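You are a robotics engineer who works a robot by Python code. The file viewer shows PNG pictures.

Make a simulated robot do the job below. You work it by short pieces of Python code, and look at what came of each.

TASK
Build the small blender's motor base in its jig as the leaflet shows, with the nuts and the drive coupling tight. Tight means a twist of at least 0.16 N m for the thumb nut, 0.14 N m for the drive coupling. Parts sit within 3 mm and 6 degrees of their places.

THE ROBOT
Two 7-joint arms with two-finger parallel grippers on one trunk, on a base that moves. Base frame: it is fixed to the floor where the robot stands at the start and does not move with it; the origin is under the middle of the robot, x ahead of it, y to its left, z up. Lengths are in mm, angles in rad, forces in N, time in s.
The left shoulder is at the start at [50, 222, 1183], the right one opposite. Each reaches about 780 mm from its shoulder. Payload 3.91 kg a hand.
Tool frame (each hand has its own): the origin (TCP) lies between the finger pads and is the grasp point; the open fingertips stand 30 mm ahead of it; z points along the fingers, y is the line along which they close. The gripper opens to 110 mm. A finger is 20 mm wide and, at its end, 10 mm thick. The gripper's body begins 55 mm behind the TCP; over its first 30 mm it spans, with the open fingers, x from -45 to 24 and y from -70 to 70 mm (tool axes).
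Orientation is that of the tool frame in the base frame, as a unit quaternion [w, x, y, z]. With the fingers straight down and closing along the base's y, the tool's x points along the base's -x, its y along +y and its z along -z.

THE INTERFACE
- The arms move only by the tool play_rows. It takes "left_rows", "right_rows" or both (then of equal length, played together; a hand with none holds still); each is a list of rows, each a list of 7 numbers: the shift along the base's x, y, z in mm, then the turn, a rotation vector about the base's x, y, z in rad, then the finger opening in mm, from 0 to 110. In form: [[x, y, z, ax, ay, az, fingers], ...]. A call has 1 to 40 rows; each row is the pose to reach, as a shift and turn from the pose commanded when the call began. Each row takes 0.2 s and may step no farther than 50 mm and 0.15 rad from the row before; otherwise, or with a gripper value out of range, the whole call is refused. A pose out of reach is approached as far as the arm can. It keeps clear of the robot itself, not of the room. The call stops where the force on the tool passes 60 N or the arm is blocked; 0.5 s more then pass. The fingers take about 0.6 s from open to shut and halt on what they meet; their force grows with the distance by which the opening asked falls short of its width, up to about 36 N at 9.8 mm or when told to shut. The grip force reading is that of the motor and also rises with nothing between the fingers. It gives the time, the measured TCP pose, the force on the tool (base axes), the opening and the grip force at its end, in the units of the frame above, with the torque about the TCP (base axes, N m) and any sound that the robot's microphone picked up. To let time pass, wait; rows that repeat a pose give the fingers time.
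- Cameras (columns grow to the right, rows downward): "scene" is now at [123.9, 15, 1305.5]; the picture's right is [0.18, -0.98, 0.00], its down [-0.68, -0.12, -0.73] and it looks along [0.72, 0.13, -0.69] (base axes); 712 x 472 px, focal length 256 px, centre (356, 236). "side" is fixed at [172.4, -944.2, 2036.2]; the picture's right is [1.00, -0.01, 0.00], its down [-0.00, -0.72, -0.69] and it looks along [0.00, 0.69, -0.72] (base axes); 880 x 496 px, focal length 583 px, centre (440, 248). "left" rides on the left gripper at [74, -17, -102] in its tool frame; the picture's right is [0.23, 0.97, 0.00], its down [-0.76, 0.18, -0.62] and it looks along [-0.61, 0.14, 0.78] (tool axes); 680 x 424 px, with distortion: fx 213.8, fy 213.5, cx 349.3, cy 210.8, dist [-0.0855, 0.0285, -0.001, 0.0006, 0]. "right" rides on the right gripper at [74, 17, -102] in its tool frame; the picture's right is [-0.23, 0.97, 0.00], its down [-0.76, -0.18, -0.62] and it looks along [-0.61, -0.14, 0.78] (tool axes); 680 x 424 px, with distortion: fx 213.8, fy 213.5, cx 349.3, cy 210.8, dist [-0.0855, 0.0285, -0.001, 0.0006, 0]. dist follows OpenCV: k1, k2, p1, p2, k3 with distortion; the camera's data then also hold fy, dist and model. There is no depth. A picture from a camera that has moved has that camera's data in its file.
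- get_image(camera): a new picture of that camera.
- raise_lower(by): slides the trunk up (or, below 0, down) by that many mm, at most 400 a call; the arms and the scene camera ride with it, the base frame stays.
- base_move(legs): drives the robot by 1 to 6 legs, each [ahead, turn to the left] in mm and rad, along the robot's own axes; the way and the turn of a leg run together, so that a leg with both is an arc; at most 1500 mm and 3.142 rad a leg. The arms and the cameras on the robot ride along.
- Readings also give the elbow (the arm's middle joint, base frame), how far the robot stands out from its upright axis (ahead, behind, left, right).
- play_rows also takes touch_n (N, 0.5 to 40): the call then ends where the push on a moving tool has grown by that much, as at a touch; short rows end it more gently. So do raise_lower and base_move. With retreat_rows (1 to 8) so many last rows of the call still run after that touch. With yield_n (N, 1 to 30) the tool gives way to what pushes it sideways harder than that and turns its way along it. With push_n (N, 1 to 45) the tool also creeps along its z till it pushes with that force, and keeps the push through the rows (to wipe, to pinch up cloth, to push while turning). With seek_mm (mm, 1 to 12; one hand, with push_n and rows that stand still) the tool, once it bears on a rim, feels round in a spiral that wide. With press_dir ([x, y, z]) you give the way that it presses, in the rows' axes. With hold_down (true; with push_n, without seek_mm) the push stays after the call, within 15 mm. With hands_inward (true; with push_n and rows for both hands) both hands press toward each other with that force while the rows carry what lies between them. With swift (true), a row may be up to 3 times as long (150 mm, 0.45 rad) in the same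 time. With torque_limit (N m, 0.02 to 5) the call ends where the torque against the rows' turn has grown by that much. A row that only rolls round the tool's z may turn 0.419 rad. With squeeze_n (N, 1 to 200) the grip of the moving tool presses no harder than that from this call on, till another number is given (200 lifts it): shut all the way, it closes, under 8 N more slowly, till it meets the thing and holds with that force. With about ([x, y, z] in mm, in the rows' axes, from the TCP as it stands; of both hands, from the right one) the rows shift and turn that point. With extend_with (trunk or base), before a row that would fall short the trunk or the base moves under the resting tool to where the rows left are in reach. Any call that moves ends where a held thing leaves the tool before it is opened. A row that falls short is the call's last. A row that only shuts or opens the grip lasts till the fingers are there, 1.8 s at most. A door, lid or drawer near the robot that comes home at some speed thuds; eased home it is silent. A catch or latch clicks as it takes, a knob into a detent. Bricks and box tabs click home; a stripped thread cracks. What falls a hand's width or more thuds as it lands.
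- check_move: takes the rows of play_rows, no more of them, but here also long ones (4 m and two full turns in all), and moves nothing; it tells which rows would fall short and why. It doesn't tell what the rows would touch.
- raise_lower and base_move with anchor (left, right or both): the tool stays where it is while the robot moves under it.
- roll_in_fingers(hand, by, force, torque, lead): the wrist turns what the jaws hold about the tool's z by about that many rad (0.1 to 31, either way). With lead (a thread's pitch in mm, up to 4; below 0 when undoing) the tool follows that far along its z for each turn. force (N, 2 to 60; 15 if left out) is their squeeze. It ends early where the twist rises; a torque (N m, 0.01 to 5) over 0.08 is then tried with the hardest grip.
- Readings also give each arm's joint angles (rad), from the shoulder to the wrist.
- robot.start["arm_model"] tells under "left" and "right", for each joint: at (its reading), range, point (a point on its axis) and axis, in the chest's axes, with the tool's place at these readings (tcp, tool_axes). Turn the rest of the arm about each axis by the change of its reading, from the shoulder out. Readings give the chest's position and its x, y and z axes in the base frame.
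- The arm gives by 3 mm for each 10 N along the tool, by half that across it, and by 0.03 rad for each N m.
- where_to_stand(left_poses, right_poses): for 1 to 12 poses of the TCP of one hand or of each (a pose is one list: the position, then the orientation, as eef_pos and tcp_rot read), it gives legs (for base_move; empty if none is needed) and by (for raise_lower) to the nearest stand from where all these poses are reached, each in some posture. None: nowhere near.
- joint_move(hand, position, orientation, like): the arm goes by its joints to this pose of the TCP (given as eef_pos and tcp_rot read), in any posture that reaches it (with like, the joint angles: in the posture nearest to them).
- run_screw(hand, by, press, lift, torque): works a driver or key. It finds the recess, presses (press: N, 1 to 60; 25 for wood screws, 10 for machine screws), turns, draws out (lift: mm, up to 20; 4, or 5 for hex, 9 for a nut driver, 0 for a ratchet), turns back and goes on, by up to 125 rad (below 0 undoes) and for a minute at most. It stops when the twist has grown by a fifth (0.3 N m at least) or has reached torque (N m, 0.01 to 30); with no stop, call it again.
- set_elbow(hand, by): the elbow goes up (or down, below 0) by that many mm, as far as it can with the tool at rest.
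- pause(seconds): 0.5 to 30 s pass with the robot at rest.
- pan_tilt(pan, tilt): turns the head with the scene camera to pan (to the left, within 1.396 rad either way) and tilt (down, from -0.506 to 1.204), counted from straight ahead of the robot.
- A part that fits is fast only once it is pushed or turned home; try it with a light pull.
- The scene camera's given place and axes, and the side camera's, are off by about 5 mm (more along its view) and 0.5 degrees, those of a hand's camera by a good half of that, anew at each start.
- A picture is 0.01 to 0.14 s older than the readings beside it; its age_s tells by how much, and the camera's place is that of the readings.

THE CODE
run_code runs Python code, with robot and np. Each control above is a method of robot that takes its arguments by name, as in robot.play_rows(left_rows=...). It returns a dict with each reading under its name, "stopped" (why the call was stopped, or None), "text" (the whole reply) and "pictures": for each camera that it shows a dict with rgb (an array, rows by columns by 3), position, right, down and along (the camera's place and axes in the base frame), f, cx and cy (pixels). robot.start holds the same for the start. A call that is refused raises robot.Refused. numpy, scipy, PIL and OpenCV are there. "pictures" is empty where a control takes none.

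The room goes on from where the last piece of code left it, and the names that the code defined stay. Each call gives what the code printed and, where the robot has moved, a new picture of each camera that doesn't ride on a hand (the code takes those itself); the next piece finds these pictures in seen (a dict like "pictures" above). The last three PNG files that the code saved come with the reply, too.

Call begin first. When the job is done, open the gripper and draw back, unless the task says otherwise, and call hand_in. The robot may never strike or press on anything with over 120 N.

Request:
begin()

```text
The code runs in /workdir/runs/start0.
clock: 0.0
left_eef_pos: [399.8, 200.9, 1137.3]
left_tcp_rot: [0.0, -0.001, 1.0, -0.001]
left_contact_force: [0.3, 0.4, 0.2]
left_moment: [0.0, 0.0, -0.03]
left_opening: 109.9
left_finger_force: 0.1
left_joint angles: [1.758, 0.841, -1.314, 1.874, 1.82, -1.906, 1.093]
left_elbow: [256.7, 433.9, 1227.9]
right_eef_pos: [368.4, -162.6, 1091.0]
right_tcp_rot: [-0.001, 0.0, 1.0, 0.0]
right_contact_force: [-0.1, -0.7, 0.9]
right_moment: [-0.02, -0.01, -0.01]
right_opening: 110.1
right_finger_force: 0.2
right_joint angles: [1.698, 0.812, -1.372, 2.046, -1.354, 1.787, -1.874]
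right_elbow: [268.0, -423.1, 1214.1]
trunk travel left (down, up): [-425.0, 57.0]
robot x, y, heading: [1.0, -4.7, 0.003]
stands out: [446.0, 293.0, 498.0, 488.0]
chest position: [0.8, -1.0, 1183.8]
chest axes: [[1.0, 0.0, 0.0], [0.0, 1.0, 0.0], [0.0, 0.0, 1.0]]
head pan, tilt: [0.176, 0.756]
at 0 s; pictures: scene, side
```

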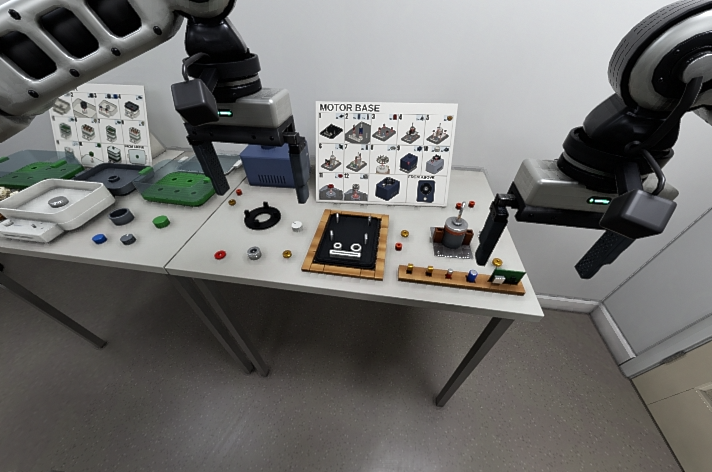

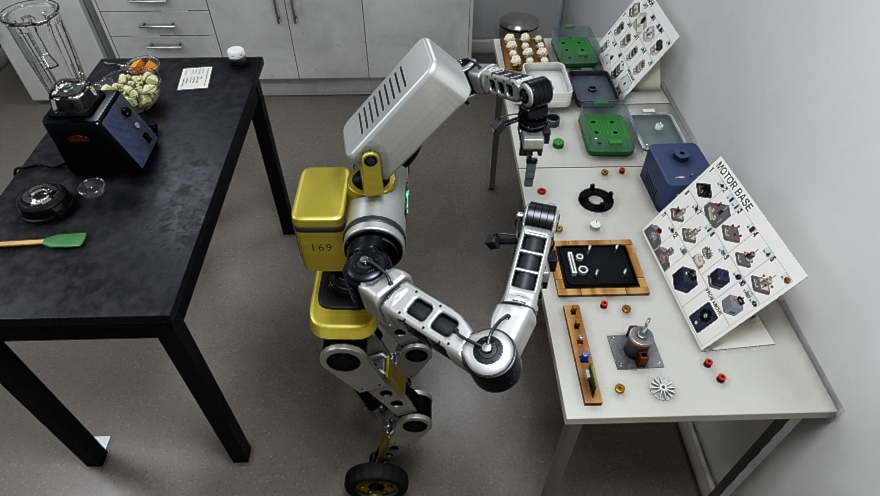

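```python
from PIL import Image
import cv2, json
print(robot.start.keys())
for k,v in robot.start.items():
    if k not in('pictures','text'): print(k,v)
for c in ['left','right']:
    r=robot.get_image(camera=c)
    p=r['pictures'][c]
    print({k:v for k,v in p.items() if k!='rgb'})
    Image.fromarray(p['rgb']).resize((1360,848),Image.LANCZOS).save(c+'.png')
p=robot.start['pictures']['scene']
print({k:v for k,v in p.items() if k!='rgb'})
Image.fromarray(p['rgb'][80:330,170:560]).resize((1560,1000),Image.LANCZOS).save('s.png')
```

```text
dict_keys(['stopped', 'text', 'clock', 'left_eef_pos', 'left_tcp_rot', 'left_contact_force', 'left_moment', 'left_opening', 'left_finger_force', 'left_joint angles', 'left_elbow', 'right_eef_pos', 'right_tcp_rot', 'right_contact_force', 'right_moment', 'right_opening', 'right_finger_force', 'right_joint angles', 'right_elbow', 'trunk travel left (down, up)', 'robot x, y, heading', 'stands out', 'chest position', 'chest axes', 'head pan, tilt', 'pictures', 'arm_model'])
stopped None
clock 0.0
left_eef_pos [399.8, 200.9, 1137.3]
left_tcp_rot [0.0, -0.001, 1.0, -0.001]
left_contact_force [0.3, 0.4, 0.2]
left_moment [0.0, 0.0, -0.03]
left_opening 109.9
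left_finger_force 0.1
left_joint angles [1.758, 0.841, -1.314, 1.874, 1.82, -1.906, 1.093]
left_elbow [256.7, 433.9, 1227.9]
right_eef_pos [368.4, -162.6, 1091.0]
right_tcp_rot [-0.001, 0.0, 1.0, 0.0]
right_contact_force [-0.1, -0.7, 0.9]
right_moment [-0.02, -0.01, -0.01]
right_opening 110.1
right_finger_force 0.2
right_joint angles [1.698, 0.812, -1.372, 2.046, -1.354, 1.787, -1.874]
right_elbow [268.0, -423.1, 1214.1]
trunk travel left (down, up) [-425.0, 57.0]
robot x, y, heading [1.0, -4.7, 0.003]
stands out [446.0, 293.0, 498.0, 488.0]
chest position [0.8, -1.0, 1183.8]
chest axes [[1.0, 0.0, 0.0], [0.0, 1.0, 0.0], [0.0, 0.0, 1.0]]
head pan, tilt [0.176, 0.756]
arm_model {'left': {'at': [1.75772, 0.8416, -1.31371, 1.87413, 1.8202, -1.90555, 1.09258], 'range': [[-1.15192, 2.96706], [-0.40143, 2.56563], [-2.56563, 2.56563], [0.03491, 2.51327], [-2.86234, 2.86234], [-2.00713, 2.00713], [-3.00197, 3.00197]], 'point': [[50.0, 157.8, 0.0], [50.0, 222.2, 0.0], [108.5, 288.8, 11.1], [258.1, 431.3, 44.5], [314.7, 364.4, 79.5], [400.0, 200.4, 144.0], [400.0, 200.3, 89.0]], 'axis': [[0.0, -1.0, 0.0], [-0.1858, 0.0, 0.9826], [-0.6547, -0.7457, -0.1238], [0.366, -0.1694, -0.9151], [-0.4357, 0.8377, -0.3293], [-0.8872, -0.4613, 0.0003], [0.0, 0.0008, 1.0]], 'slides': [False, False, False, False, False, False, False], 'tcp': [400.0, 200.2, -46.0], 'tool_axes': [[-1.0, -0.0012, 0.0], [-0.0012, 1.0, -0.0008], [0.0, -0.0008, -1.0]]}, 'right': {'at': [1.6989, 0.81088, -1.37131, 2.04587, -1.35438, 1.78774, -1.87379], 'range': [[-1.15192, 2.96706], [-0.40143, 2.56563], [-2.56563, 2.56563], [0.03491, 2.51327], [-2.86234, 2.86234], [-2.00713, 2.00713], [-3.00197, 3.00197]], 'point': [[50.0, -157.8, 0.0], [50.0, -222.2, 0.0], [111.0, -287.0, 7.9], [266.9, -424.5, 32.0], [312.2, -345.3, 56.0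], [369.3, -162.8, 98.2], [369.3, -162.8, 43.2]], 'axis': [[0.0, -1.0, 0.0], [0.1278, 0.0, -0.9918], [0.6832, -0.7249, 0.0881], [-0.2678, -0.1365, 0.9537], [0.2916, 0.932, 0.2153], [-0.9544, 0.2986, -0.0001], [0.0001, 0.0, -1.0]], 'slides': [False, False, False, False, False, False, False], 'tcp': [369.3, -162.8, -91.8], 'tool_axes': [[-1.0, 0.0002, -0.0001], [0.0002, 1.0, 0.0], [0.0001, 0.0, -1.0]]}}
{'position': array([ 326.5,  182.6, 1240. ]), 'right': array([-0.2271,  0.9739,  0.0014]), 'down': array([0.7616, 0.1766, 0.6235]), 'along': array([ 0.607 ,  0.1426, -0.7819]), 'f': 213.8, 'cx': 349.3, 'cy': 210.8, 'fy': 213.5, 'dist': array([-0.0855,  0.0285, -0.001 ,  0.0006,  0.    ]), 'model': 'radial', 'age_s': 0.045}
{'position': array([ 295.5, -145.9, 1194.6]), 'right': array([ 2.273e-01,  9.738e-01, -8.000e-04]), 'down': array([ 0.7615, -0.1772,  0.6235]), 'along': array([ 0.607 , -0.1423, -0.7819]), 'f': 213.8, 'cx': 349.3, 'cy': 210.8, 'fy': 213.5, 'dist': array([-0.0855,  0.0285, -0.001 ,  0.0006,  0.    ]), 'model': 'radial', 'age_s': 0.021}
{'position': array([ 123.9,   15. , 1305.5]), 'right': array([ 0.176 , -0.9844,  0.    ]), 'down': array([-0.6754, -0.1208, -0.7275]), 'along': array([ 0.7161,  0.1281, -0.6861]), 'f': 255.6, 'cx': 356.0, 'cy': 236.0, 'age_s': 0.047}
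at 0 s; pictures: left.png, right.png, s.png
```

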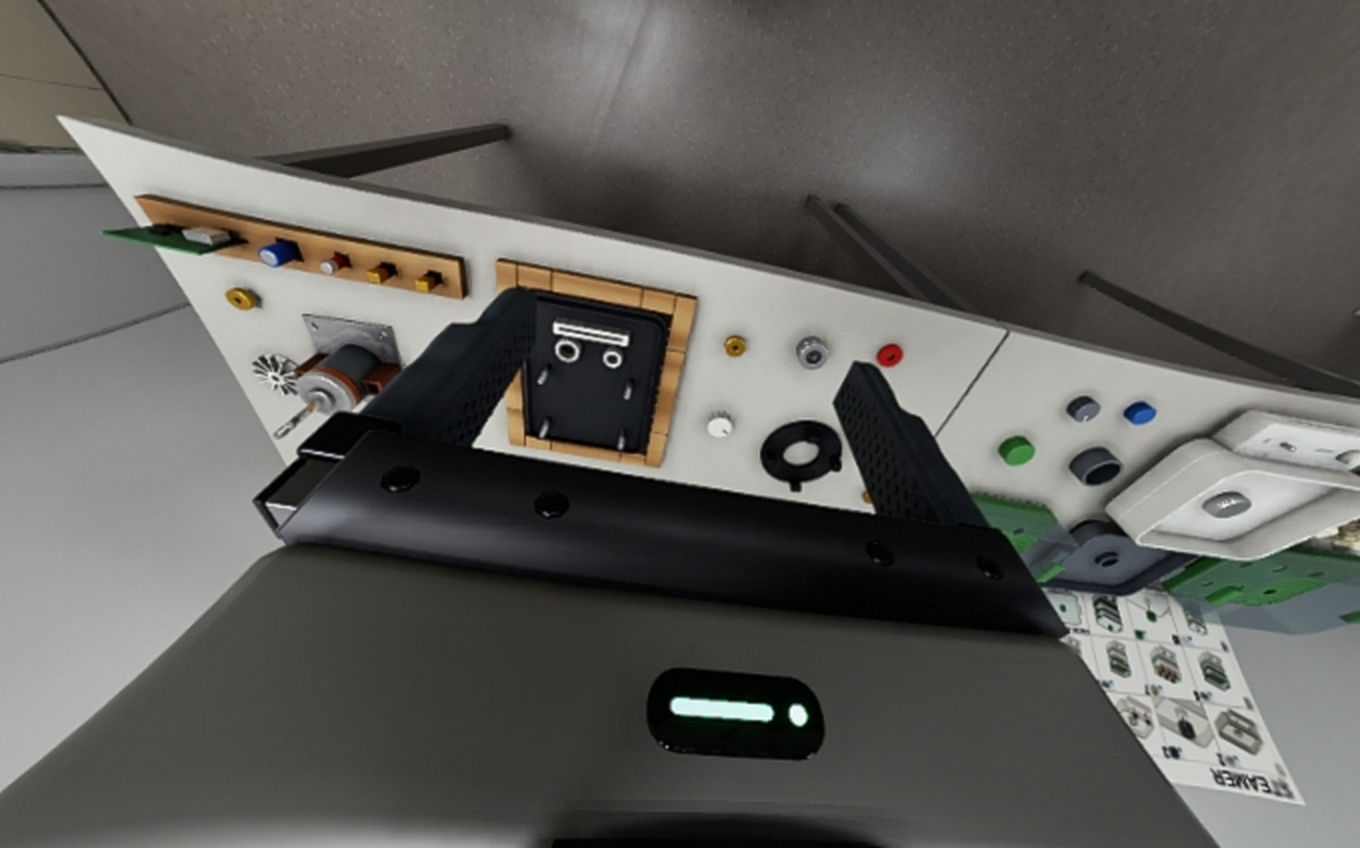

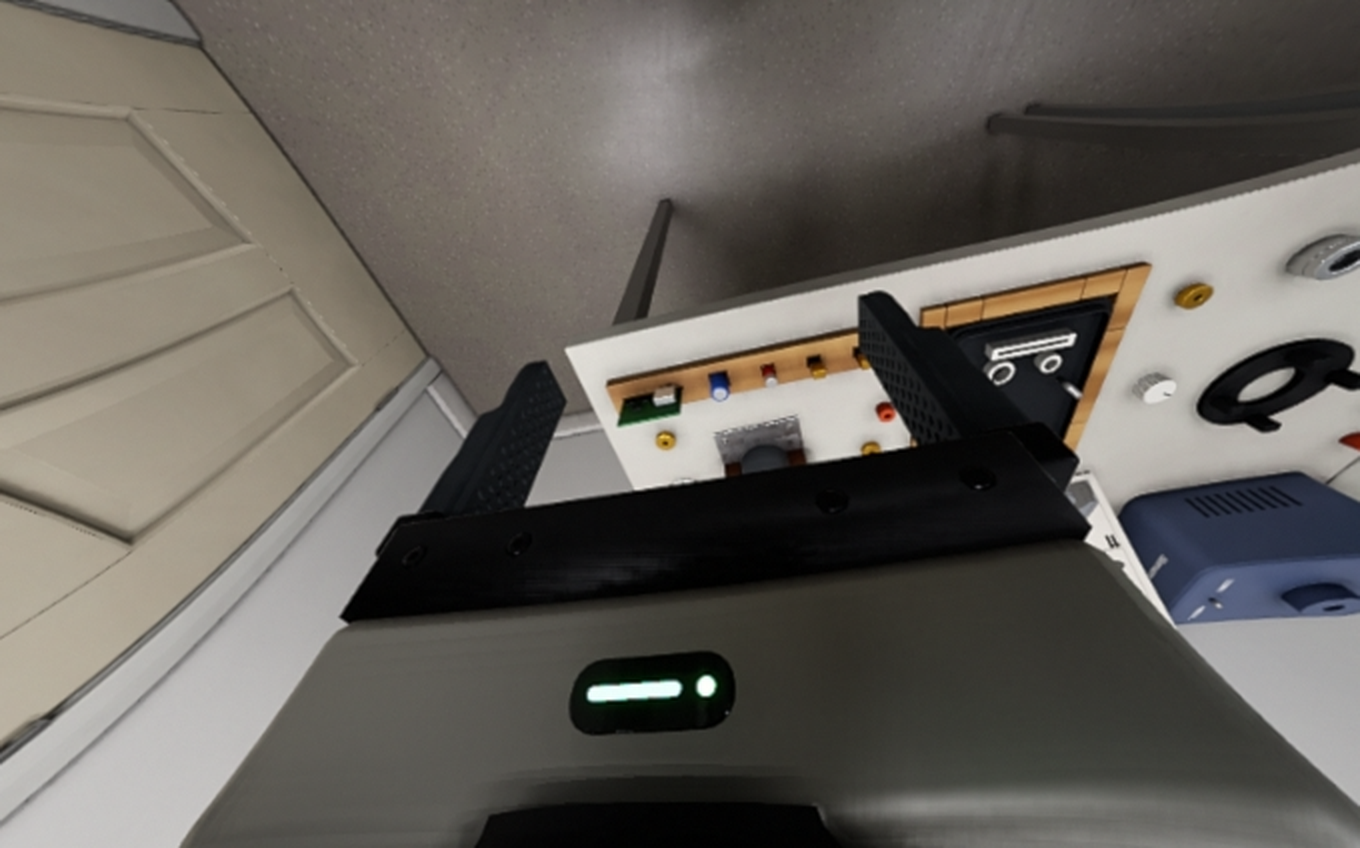

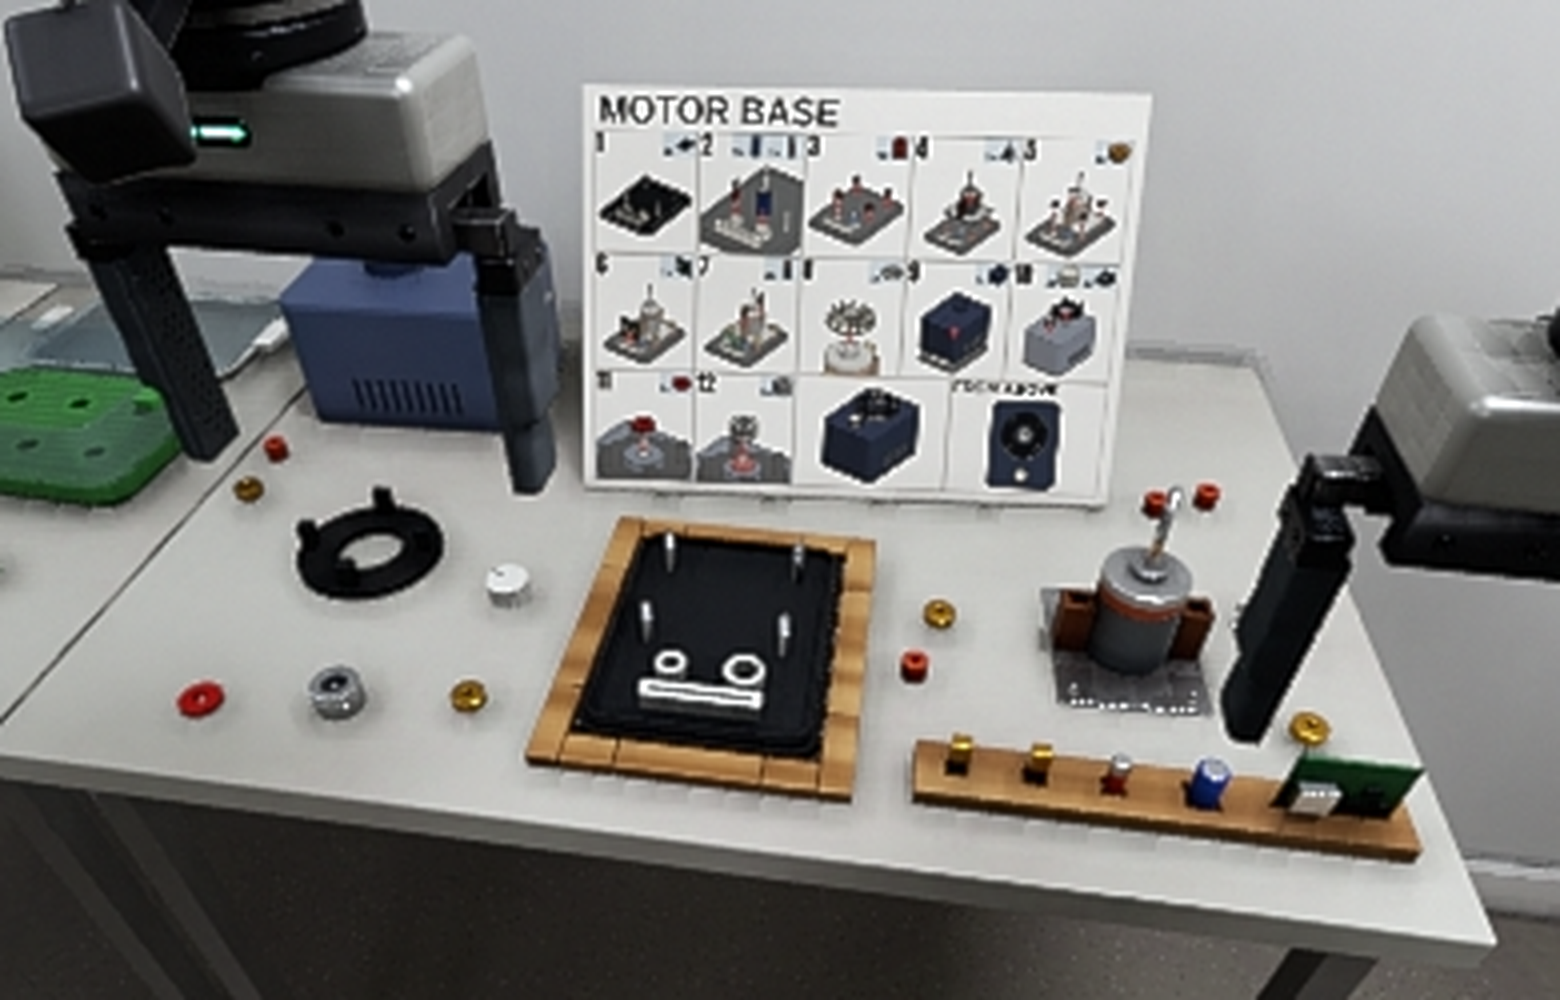

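```python
from scipy.spatial.transform import Rotation as Rot
np.set_printoptions(precision=2,suppress=True,linewidth=150)
def Kof(p): return np.array([[p['f'],0,p['cx']],[0,p.get('fy',p['f']),p['cy']],[0,0,1.]])
def Rof(p): return np.array([p['right'],p['down'],p['along']],float)
def ray(p,u,v):
    if 'dist' in p:
        x,y=cv2.undistortPointsIter(np.array([[[u,v]]],float),Kof(p),np.array(p['dist'],float),None,None,(3,50,1e-9))[0,0]
    else: x,y=(u-p['cx'])/p['f'],(v-p['cy'])/p['f']
    d=Rof(p).T@np.array([x,y,1.]); return np.array(p['position'],float),d/np.linalg.norm(d)
def proj(p,P):
    P=np.atleast_2d(np.array(P,float)); q=(P-p['position'])@Rof(p).T
    d=np.array(p['dist'],float) if 'dist' in p else np.zeros(5)
    return cv2.projectPoints(q,np.zeros(3),np.zeros(3),Kof(p),d)[0][:,0]
def onz(p,u,v,z):
    o,d=ray(p,u,v); return o+d*(z-o[2])/d[2]
def tri(obs):
    A=np.zeros((3,3));b=np.zeros(3);rs=[ray(*o) for o in obs]
    for o,d in rs:
        M=np.eye(3)-np.outer(d,d);A+=M;b+=M@o
    P=np.linalg.solve(A,b)
    return P,np.array([np.linalg.norm(np.cross(P-o,d)) for o,d in rs])
S0=robot.start['pictures']['scene'];D0=robot.start['pictures']['side']
for n,a,b in [('TL',(316,101),(720,157)),('BL',(316.5,202),(643,231)),('BR',(447,206),(701,350)),('TR',(458,103),(807,276)),('tablecornerR',(543,315),(566,420)),('redwasher',(220,255),(541.5,191)),('nutR',(497,262),(620,388)),('knob',(297,225),(595,223)),('nut2',(405,233),(627,308)),('shaft',(463.5,202),(648,319)),('housetop',(268,146),(682,153))]:
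    print(n,*tri([(S0,*a),(D0,*b)]))
Image.fromarray(D0['rgb'][130:430,500:840]).resize((1360,1200),Image.LANCZOS).save('s.png')
```

```text
TL [ 917.78  281.79 1081.82] [6.88 6.88]
BL [773.21 265.65 822.46] [8.26 8.26]
BR [ 812.   -148.79  828.87] [4.9 4.9]
TR [ 964.76 -130.96 1082.48] [5.1 5.1]
tablecornerR [ 461.22 -321.18  819.18] [2.01 2.01]
redwasher [494.24 432.59 835.2 ] [7.42 7.42]
nutR [ 591.65 -251.09  831.44] [2.74 2.74]
knob [629.06 276.53 845.3 ] [8.48 8.48]
nut2 [657.43 -23.75 834.71] [5.38 5.38]
shaft [ 652.05 -145.2   954.42] [2.57 2.57]
housetop [916.25 475.58 937.13] [15.54 15.54]
at 0 s; pictures: s.png
```

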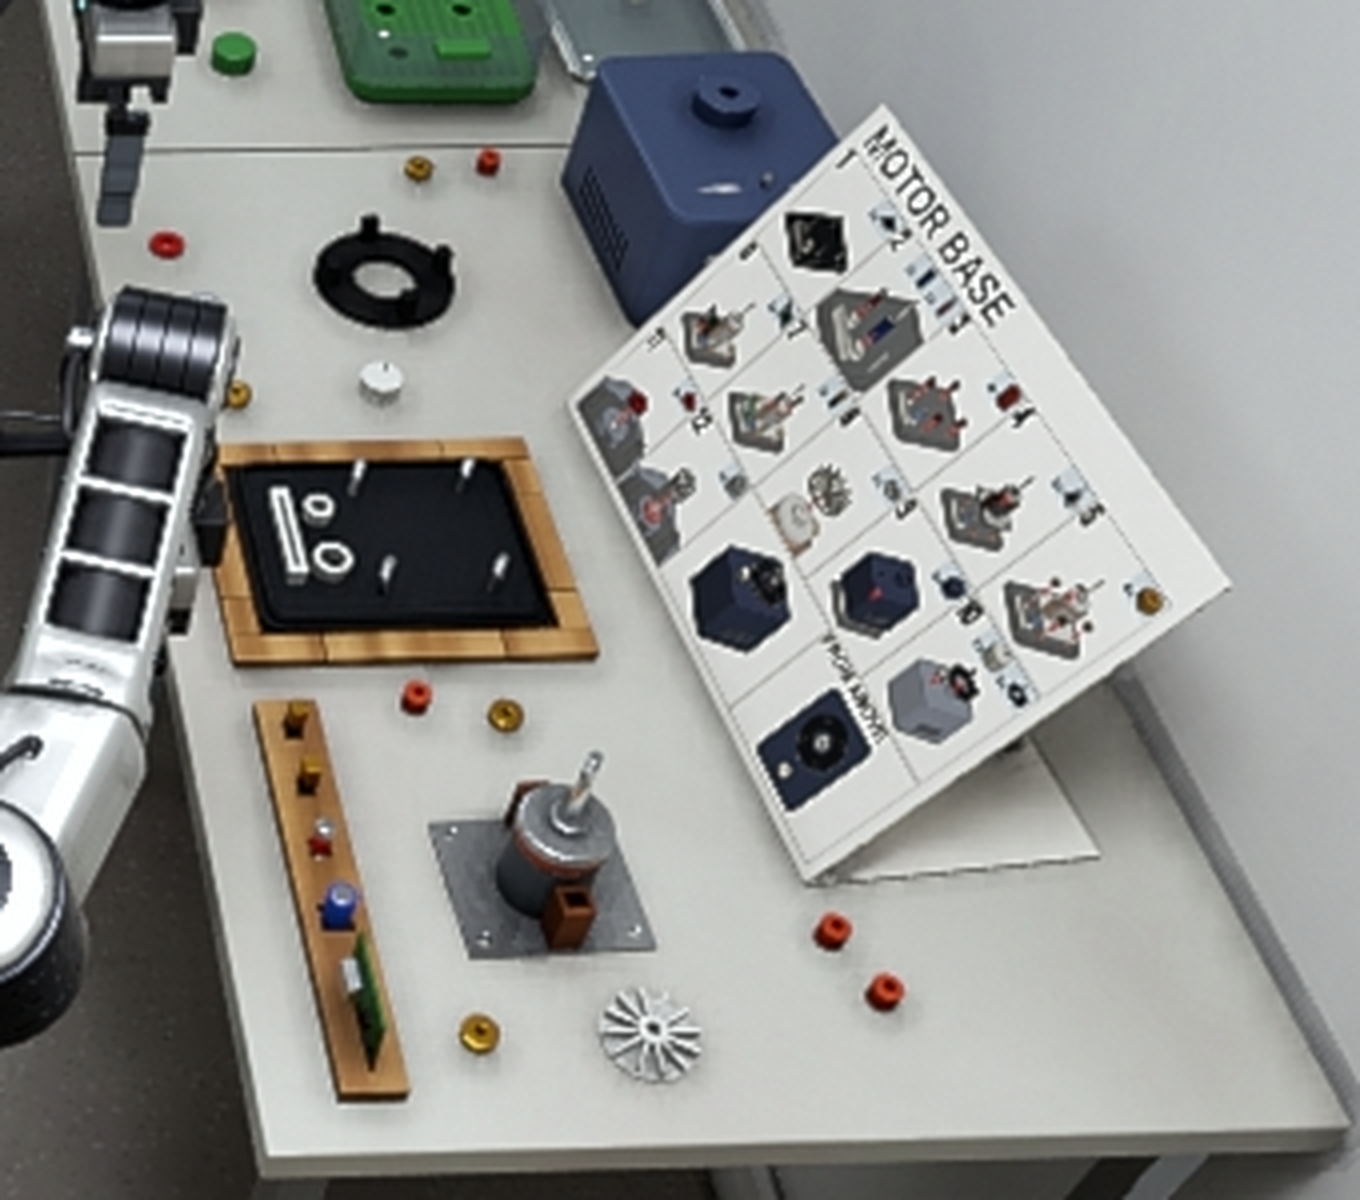

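```python
print(onz(S0,165,268,822),onz(S0,543,315,822),onz(S0,484,169,822))
print(onz(D0,519,168,822),onz(D0,566,420,822),onz(D0,837,412,822))
r=robot.get_image(camera='scene');print(r.keys());print(r['text'])
q=[0,0,1,0]
print(robot.where_to_stand(left_poses=[[620,90,850]+q,[700,140,850]+q,[500,430,850]+q,[760,520,850]+q,[850,450,950]+q],right_poses=[[620,90,850]+q,[700,30,850]+q,[530,-250,850]+q,[800,-220,850]+q]))
def ortho(p,x0,x1,y0,y1,z,s=2):
    xs=np.arange(x1,x0,-1/s);ys=np.arange(y1,y0,-1/s)
    X,Y=np.meshgrid(xs,ys,indexing='ij')
    P=np.stack([X.ravel(),Y.ravel(),np.full(X.size,z)],1)
    uv=projn(p,P).reshape(*X.shape,2).astype(np.float32)
    return cv2.remap(p['rgb'],uv[...,0],uv[...,1],cv2.INTER_CUBIC)
def projn(p,P):
    P=np.atleast_2d(np.array(P,float)); q=(P-p['position'])@Rof(p).T
    zz=np.maximum(q[:,2],1e-3);x=q[:,0]/zz;y=q[:,1]/zz
    if 'dist' in p:
        k1,k2,p1,p2,k3=p['dist'];r2=x*x+y*y;f=1+k1*r2+k2*r2*r2+k3*r2**3
        x,y=x*f+2*p1*x*y+p2*(r2+2*x*x),y*f+p1*(r2+2*y*y)+2*p2*x*y
    return np.stack([p['f']*x+p['cx'],p.get('fy',p['f'])*y+p['cy']],1)
proj=projn
def grid(im,x0,x1,y0,y1,s,step=50):
    im=im.copy()
    for x in np.arange(np.ceil(x0/step)*step,x1,step):
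        v=int(round((x1-x)*s));cv2.line(im,(0,v),(12,v),(255,0,255),1);cv2.putText(im,'%d'%x,(14,v+4),0,0.45,(255,0,255),1)
        for y in np.arange(np.ceil(y0/step)*step,y1,step):
            u=int(round((y1-y)*s));cv2.drawMarker(im,(u,v),(255,0,255),cv2.MARKER_CROSS,5,1)
    for y in np.arange(np.ceil(y0/step)*step,y1,step):
        u=int(round((y1-y)*s));cv2.line(im,(u,0),(u,12),(255,0,255),1);cv2.putText(im,'%d'%y,(u-14,26),0,0.45,(255,0,255),1)
    return im
def top(p,x0,x1,y0,y1,z,s=2,step=50): return grid(ortho(p,x0,x1,y0,y1,z,s),x0,x1,y0,y1,s,step)
def save(im,n): Image.fromarray(im).save(n+'.png')
save(top(S0,380,1050,-380,620,825,1.5),'a');save(top(D0,380,1050,-380,620,825,1.5),'b')
```

```text
[434.98 542.92 822.  ] [ 461.53 -319.08  822.  ] [1081.6 -310.2  822. ]
[441.86 574.61 822.  ] [ 458.64 -323.67  822.  ] [1076.39 -307.45  822.  ]
dict_keys(['stopped', 'text', 'taken', 'pictures'])
taken
{'stopped': None, 'text': 'legs: [[0.0, 0.244], [309.2, 0.0], [0.0, -0.244]]\nby: 0.0', 'legs': [[0.0, 0.244], [309.2, 0.0], [0.0, -0.244]], 'by': 0.0, 'pictures': {}}
at 0 s; pictures: scene, side, a.png, b.png
```

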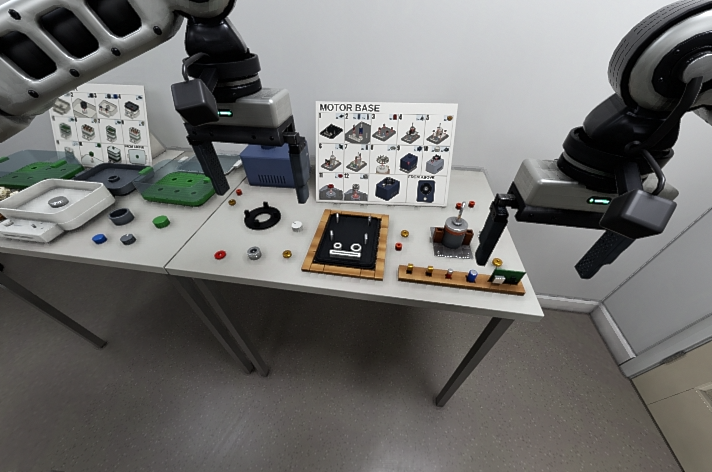

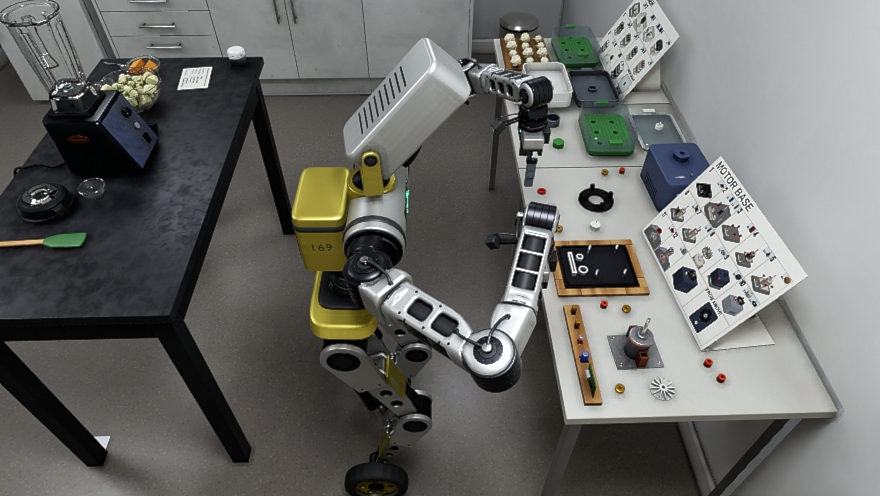

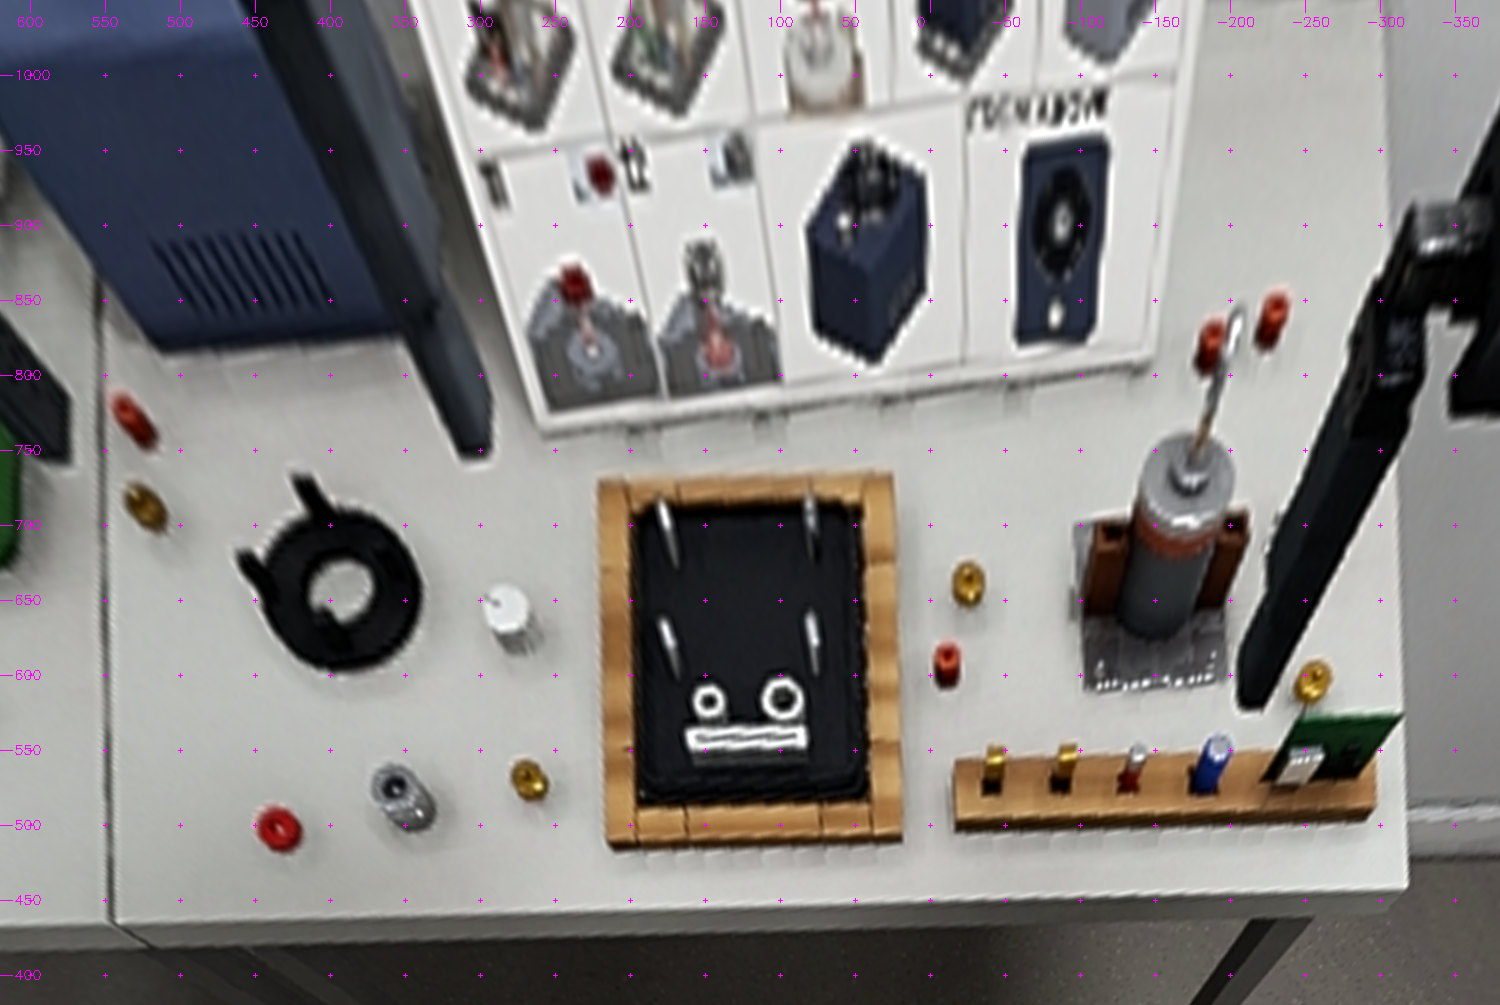

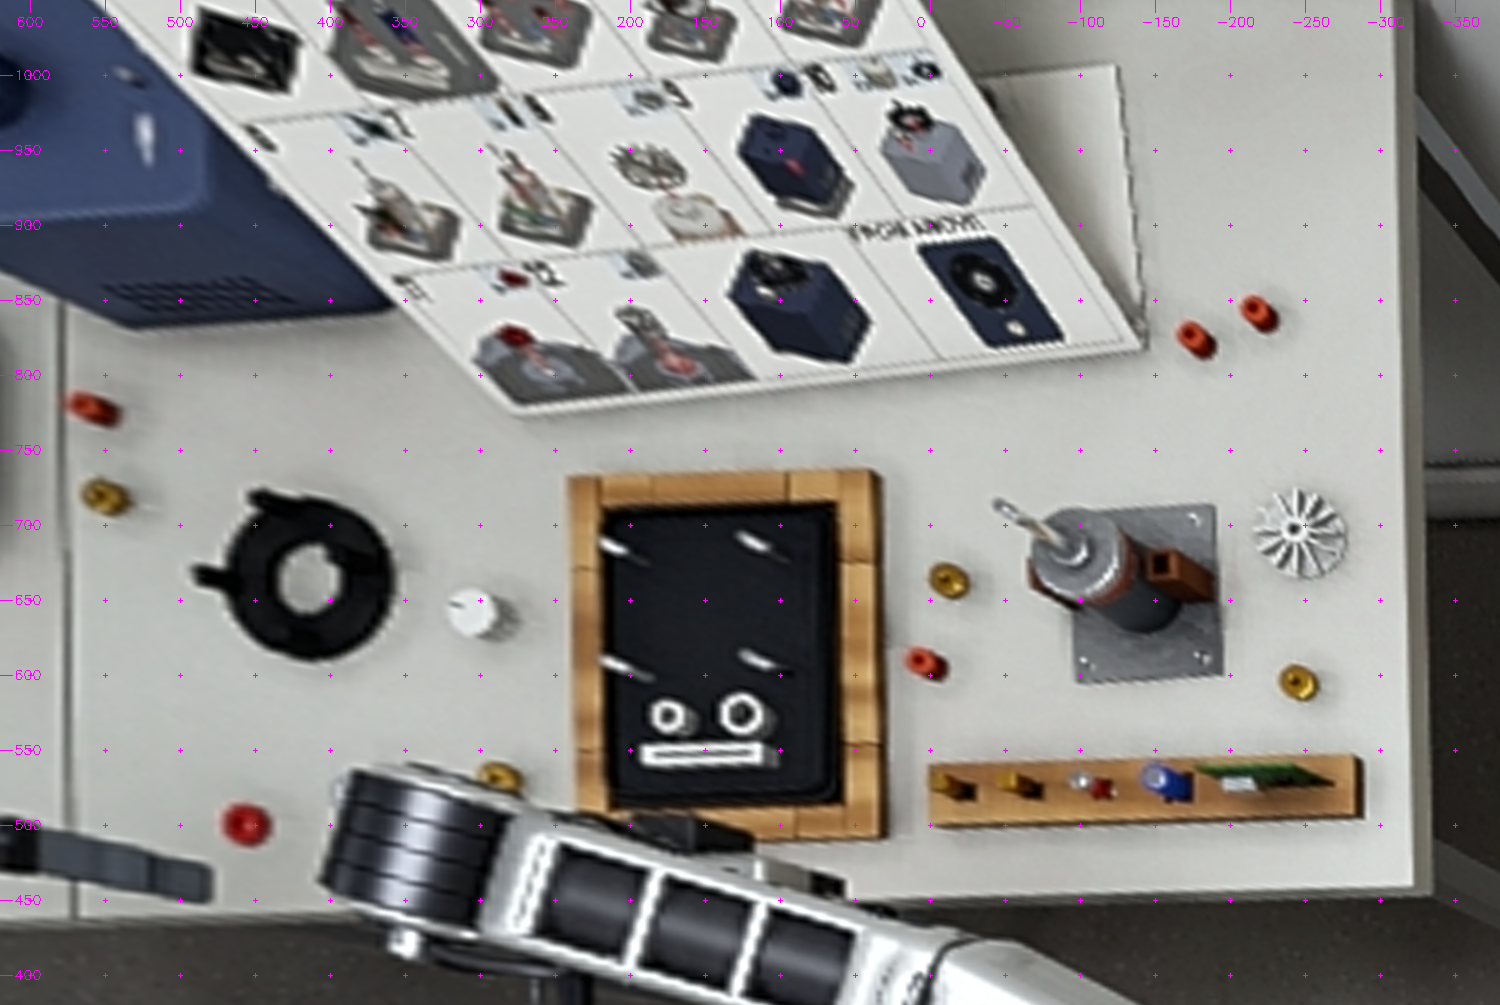

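```python
r=robot.base_move(legs=[[0,0.44],[232,0],[0,-0.44]])
print(r['text']);ST=r
```

```text
clock: 4.4
left_eef_pos: [606.8, 299.2, 1136.5]
left_tcp_rot: [0.0, -0.004, 1.0, 0.0]
left_contact_force: [-0.6, -0.4, -0.3]
left_moment: [-0.04, 0.01, 0.04]
left_opening: 109.9
left_finger_force: 0.1
left_joint angles: [1.758, 0.841, -1.312, 1.873, 1.82, -1.908, 1.093]
left_elbow: [463.6, 530.7, 1227.1]
right_eef_pos: [577.3, -62.3, 1090.9]
right_tcp_rot: [0.0, -0.002, 1.0, -0.001]
right_contact_force: [0.4, -0.5, -0.4]
right_moment: [0.0, 0.02, -0.01]
right_opening: 110.1
right_finger_force: 0.1
right_joint angles: [1.698, 0.808, -1.37, 2.044, -1.354, 1.789, -1.873]
right_elbow: [476.9, -323.1, 1214.7]
trunk travel left (down, up): [-425.0, 57.0]
robot x, y, heading: [207.2, 97.1, 0.009]
stands out: [446.0, 293.0, 499.0, 487.0]
chest position: [206.3, 97.7, 1182.9]
chest axes: [[1.0, 0.005, 0.0], [-0.005, 1.0, -0.0004], [0.0, 0.0004, 1.0]]
head pan, tilt: [0.176, 0.756]
at 4 s; pictures: scene, side
```

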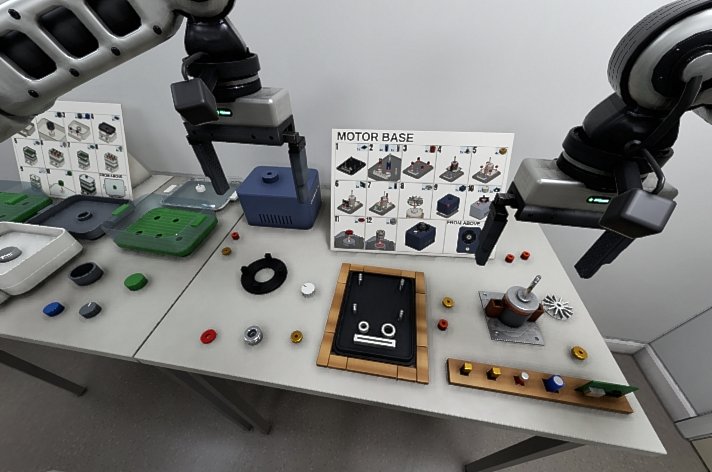

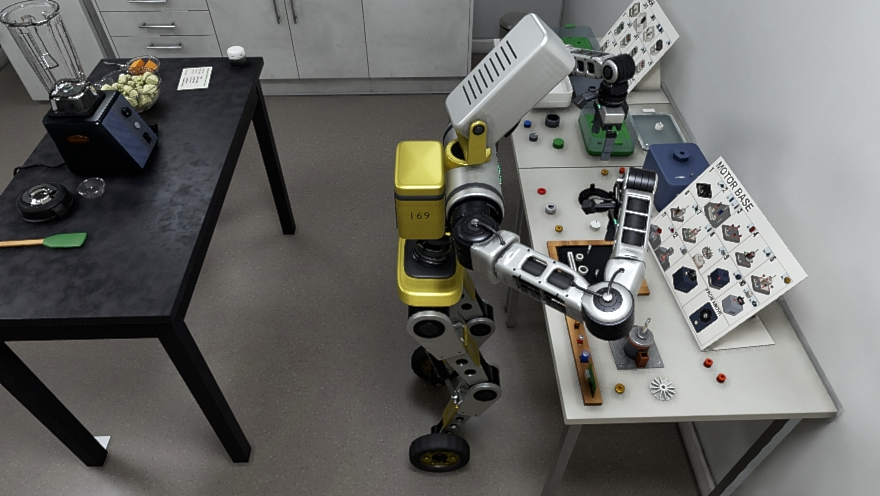

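```python
RD=np.diag([-1.,1,-1])
def Rz(d): return Rot.from_euler('z',d,degrees=True).as_matrix()
def Ry(d): return Rot.from_euler('y',d,degrees=True).as_matrix()
def Rx(d): return Rot.from_euler('x',d,degrees=True).as_matrix()
def ori(yaw=0,pitch=0,roll=0): return Rz(yaw)@Ry(-pitch)@Rx(roll)@RD
def q2R(q): return Rot.from_quat([q[1],q[2],q[3],q[0]]).as_matrix()
def R2q(R):
    q=Rot.from_matrix(R).as_quat();return [q[3],q[0],q[1],q[2]]
GR={'left':110.,'right':110.}
def upd(r):
    global ST
    if 'left_eef_pos' in r: ST=r
    return r
def pos(h): return np.array(ST[h+'_eef_pos'],float)
def rot(h): return q2R(ST[h+'_tcp_rot'])
def brief(h,r=None):
    r=r or ST
    R=q2R(r[h+'_tcp_rot']);e=Rot.from_matrix(R@RD.T).as_euler('ZYX',degrees=True)
    extra=[l for l in r['text'].split('\n') if not l.startswith(('left_','right_','clock','trunk tr','robot x','stands out','chest ','head pan'))]
    print(h,'t=%.0f'%r['clock'],'p',np.array(r[h+'_eef_pos']),'ypr',e*[1,-1,1],'F',np.array(r[h+'_contact_force']),'M',np.array(r[h+'_moment']),'op',r[h+'_opening'],'gf',r[h+'_finger_force'],'stop',r['stopped'],*extra)
def mkrows(h,P,R,g,step=35,astep=0.12,n=None):
    d=np.array(P,float)-pos(h) if P is not None else np.zeros(3)
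    w=Rot.from_matrix(R@rot(h).T).as_rotvec() if R is not None else np.zeros(3)
    if n is None: n=int(max(1,np.ceil(np.linalg.norm(d)/step),np.ceil(np.linalg.norm(w)/astep)))
    return [[*(d*k/n),*(w*k/n),g] for k in range(1,n+1)]
def play(h,rows,v=True,**kw):
    rows=[[float(x) for x in r] for r in rows]
    r=upd(robot.play_rows(**{h+'_rows':rows},**kw));GR[h]=rows[-1][6]
    if v or r['stopped']: brief(h)
    return r
def chk(h,P,R):
    r=robot.check_move(**{h+'_rows':[[float(x) for x in r] for r in mkrows(h,P,R,GR[h])]});return r['text']
def go(h,P=None,R=None,g=None,step=35,astep=0.12,v=True,**kw):
    g=GR[h] if g is None else g
    return play(h,mkrows(h,P,R,g,step,astep),v,**kw)
def rel(h,d,g=None,step=35,v=True,**kw):
    g=GR[h] if g is None else g
    d=np.array(d,float);n=int(max(1,np.ceil(np.linalg.norm(d)/step)))
    return play(h,[[*(d*k/n),0,0,0,g] for k in range(1,n+1)],v,**kw)
def grip(h,g,n=2,v=True,**kw): return play(h,[[0,0,0,0,0,0,g]]*n,v,**kw)
def pic(c):
    p=robot.get_image(camera=c)['pictures'][c]
    if c in('left','right'): p['tcp']=pos(c);p['R']=rot(c);p['op']=ST[c+'_opening']
    return p
CAM={'left':np.array([74,-17,-102.]),'right':np.array([74,17,-102.])}
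# leaflet frame
LO=np.array([773.,266,826]);LU=np.array([0.1,-0.995,0]);LV=np.array([0.497,0.05,0.866]);LN=np.cross(LU,LV)
print(LN)
def leafpose(h,u,v,dist):
    C=LO+LU*u+LV*v+LN*dist
    R=ori(5.7 if h=='right' else 5.7,42)
    return C-R@CAM[h],R
for u in (80,210,340):
  for v in (200,80):
    P,R=leafpose('right',u,v,190);print(P,chk('right',P,R))
```

```text
[-0.86 -0.09  0.5 ]
[ 841.01  175.27 1067.82] every row is in reach
[781.37 169.27 963.9 ] every row is in reach
[ 854.01   45.92 1067.82] every row is in reach
[794.37  39.92 963.9 ] every row is in reach
[ 867.01  -83.43 1067.82] every row is in reach
[807.37 -89.43 963.9 ] every row is in reach
at 4 s; pictures: scene, side
```

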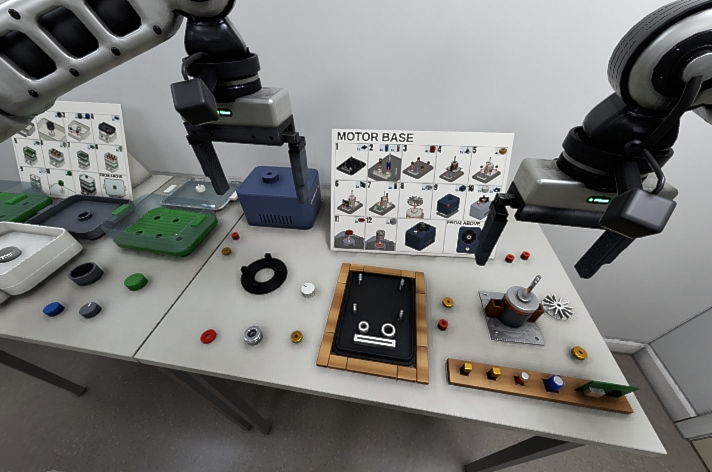

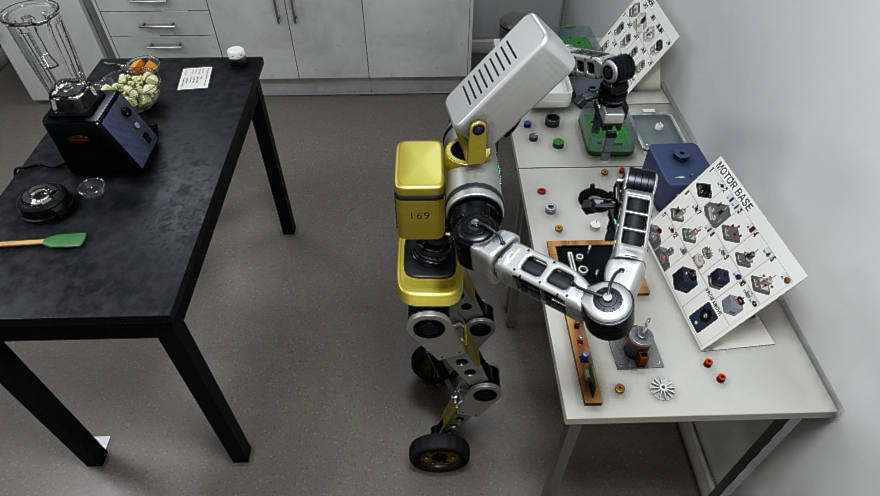

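```python
go('left',[580,420,1130],ori())
P,R=leafpose('right',210,200,215);go('right',P,R)
def leafimg(p,u0=-15,u1=435,v0=-15,v1=315,s=3):
    us=np.arange(u0,u1,1/s);vs=np.arange(v1,v0,-1/s)
    V,U=np.meshgrid(vs,us,indexing='ij')
    Pp=LO+U.ravel()[:,None]*LU+V.ravel()[:,None]*LV
    uv=proj(p,Pp).reshape(*U.shape,2).astype(np.float32)
    return cv2.remap(p['rgb'],uv[...,0],uv[...,1],cv2.INTER_LANCZOS4)
p=pic('right');LP=[p]
save(leafimg(p),'a')
def show(p,n,s=2,box=None,flip=True):
    im=p['rgb']
    if box: im=im[box[1]:box[3],box[0]:box[2]]
    im=cv2.resize(im,None,fx=s,fy=s,interpolation=cv2.INTER_CUBIC)
    if flip: im=im[::-1,::-1]
    save(np.ascontiguousarray(im),n)
show(p,'b')
```

```text
left t=6 p [ 580.6  420.1 1129.9] ypr [-0.23  0.12 -0.23] F [ 0.1  0.1 -0.4] M [ 0.01  0.   -0.02] op 109.9 gf 0.1 stop None left joints allow a turn about the tool's z of: [3.665, -2.269]
right t=8 p [ 832.3   40.8 1079.6] ypr [ 6.11 41.76 -0.24] F [0.3 1.8 0. ] M [ 0.   -0.03  0.02] op 110.1 gf 0.0 stop None right joints allow a turn about the tool's z of: [5.585, -1.047]
at 8 s; pictures: scene, side, a.png, b.png
```

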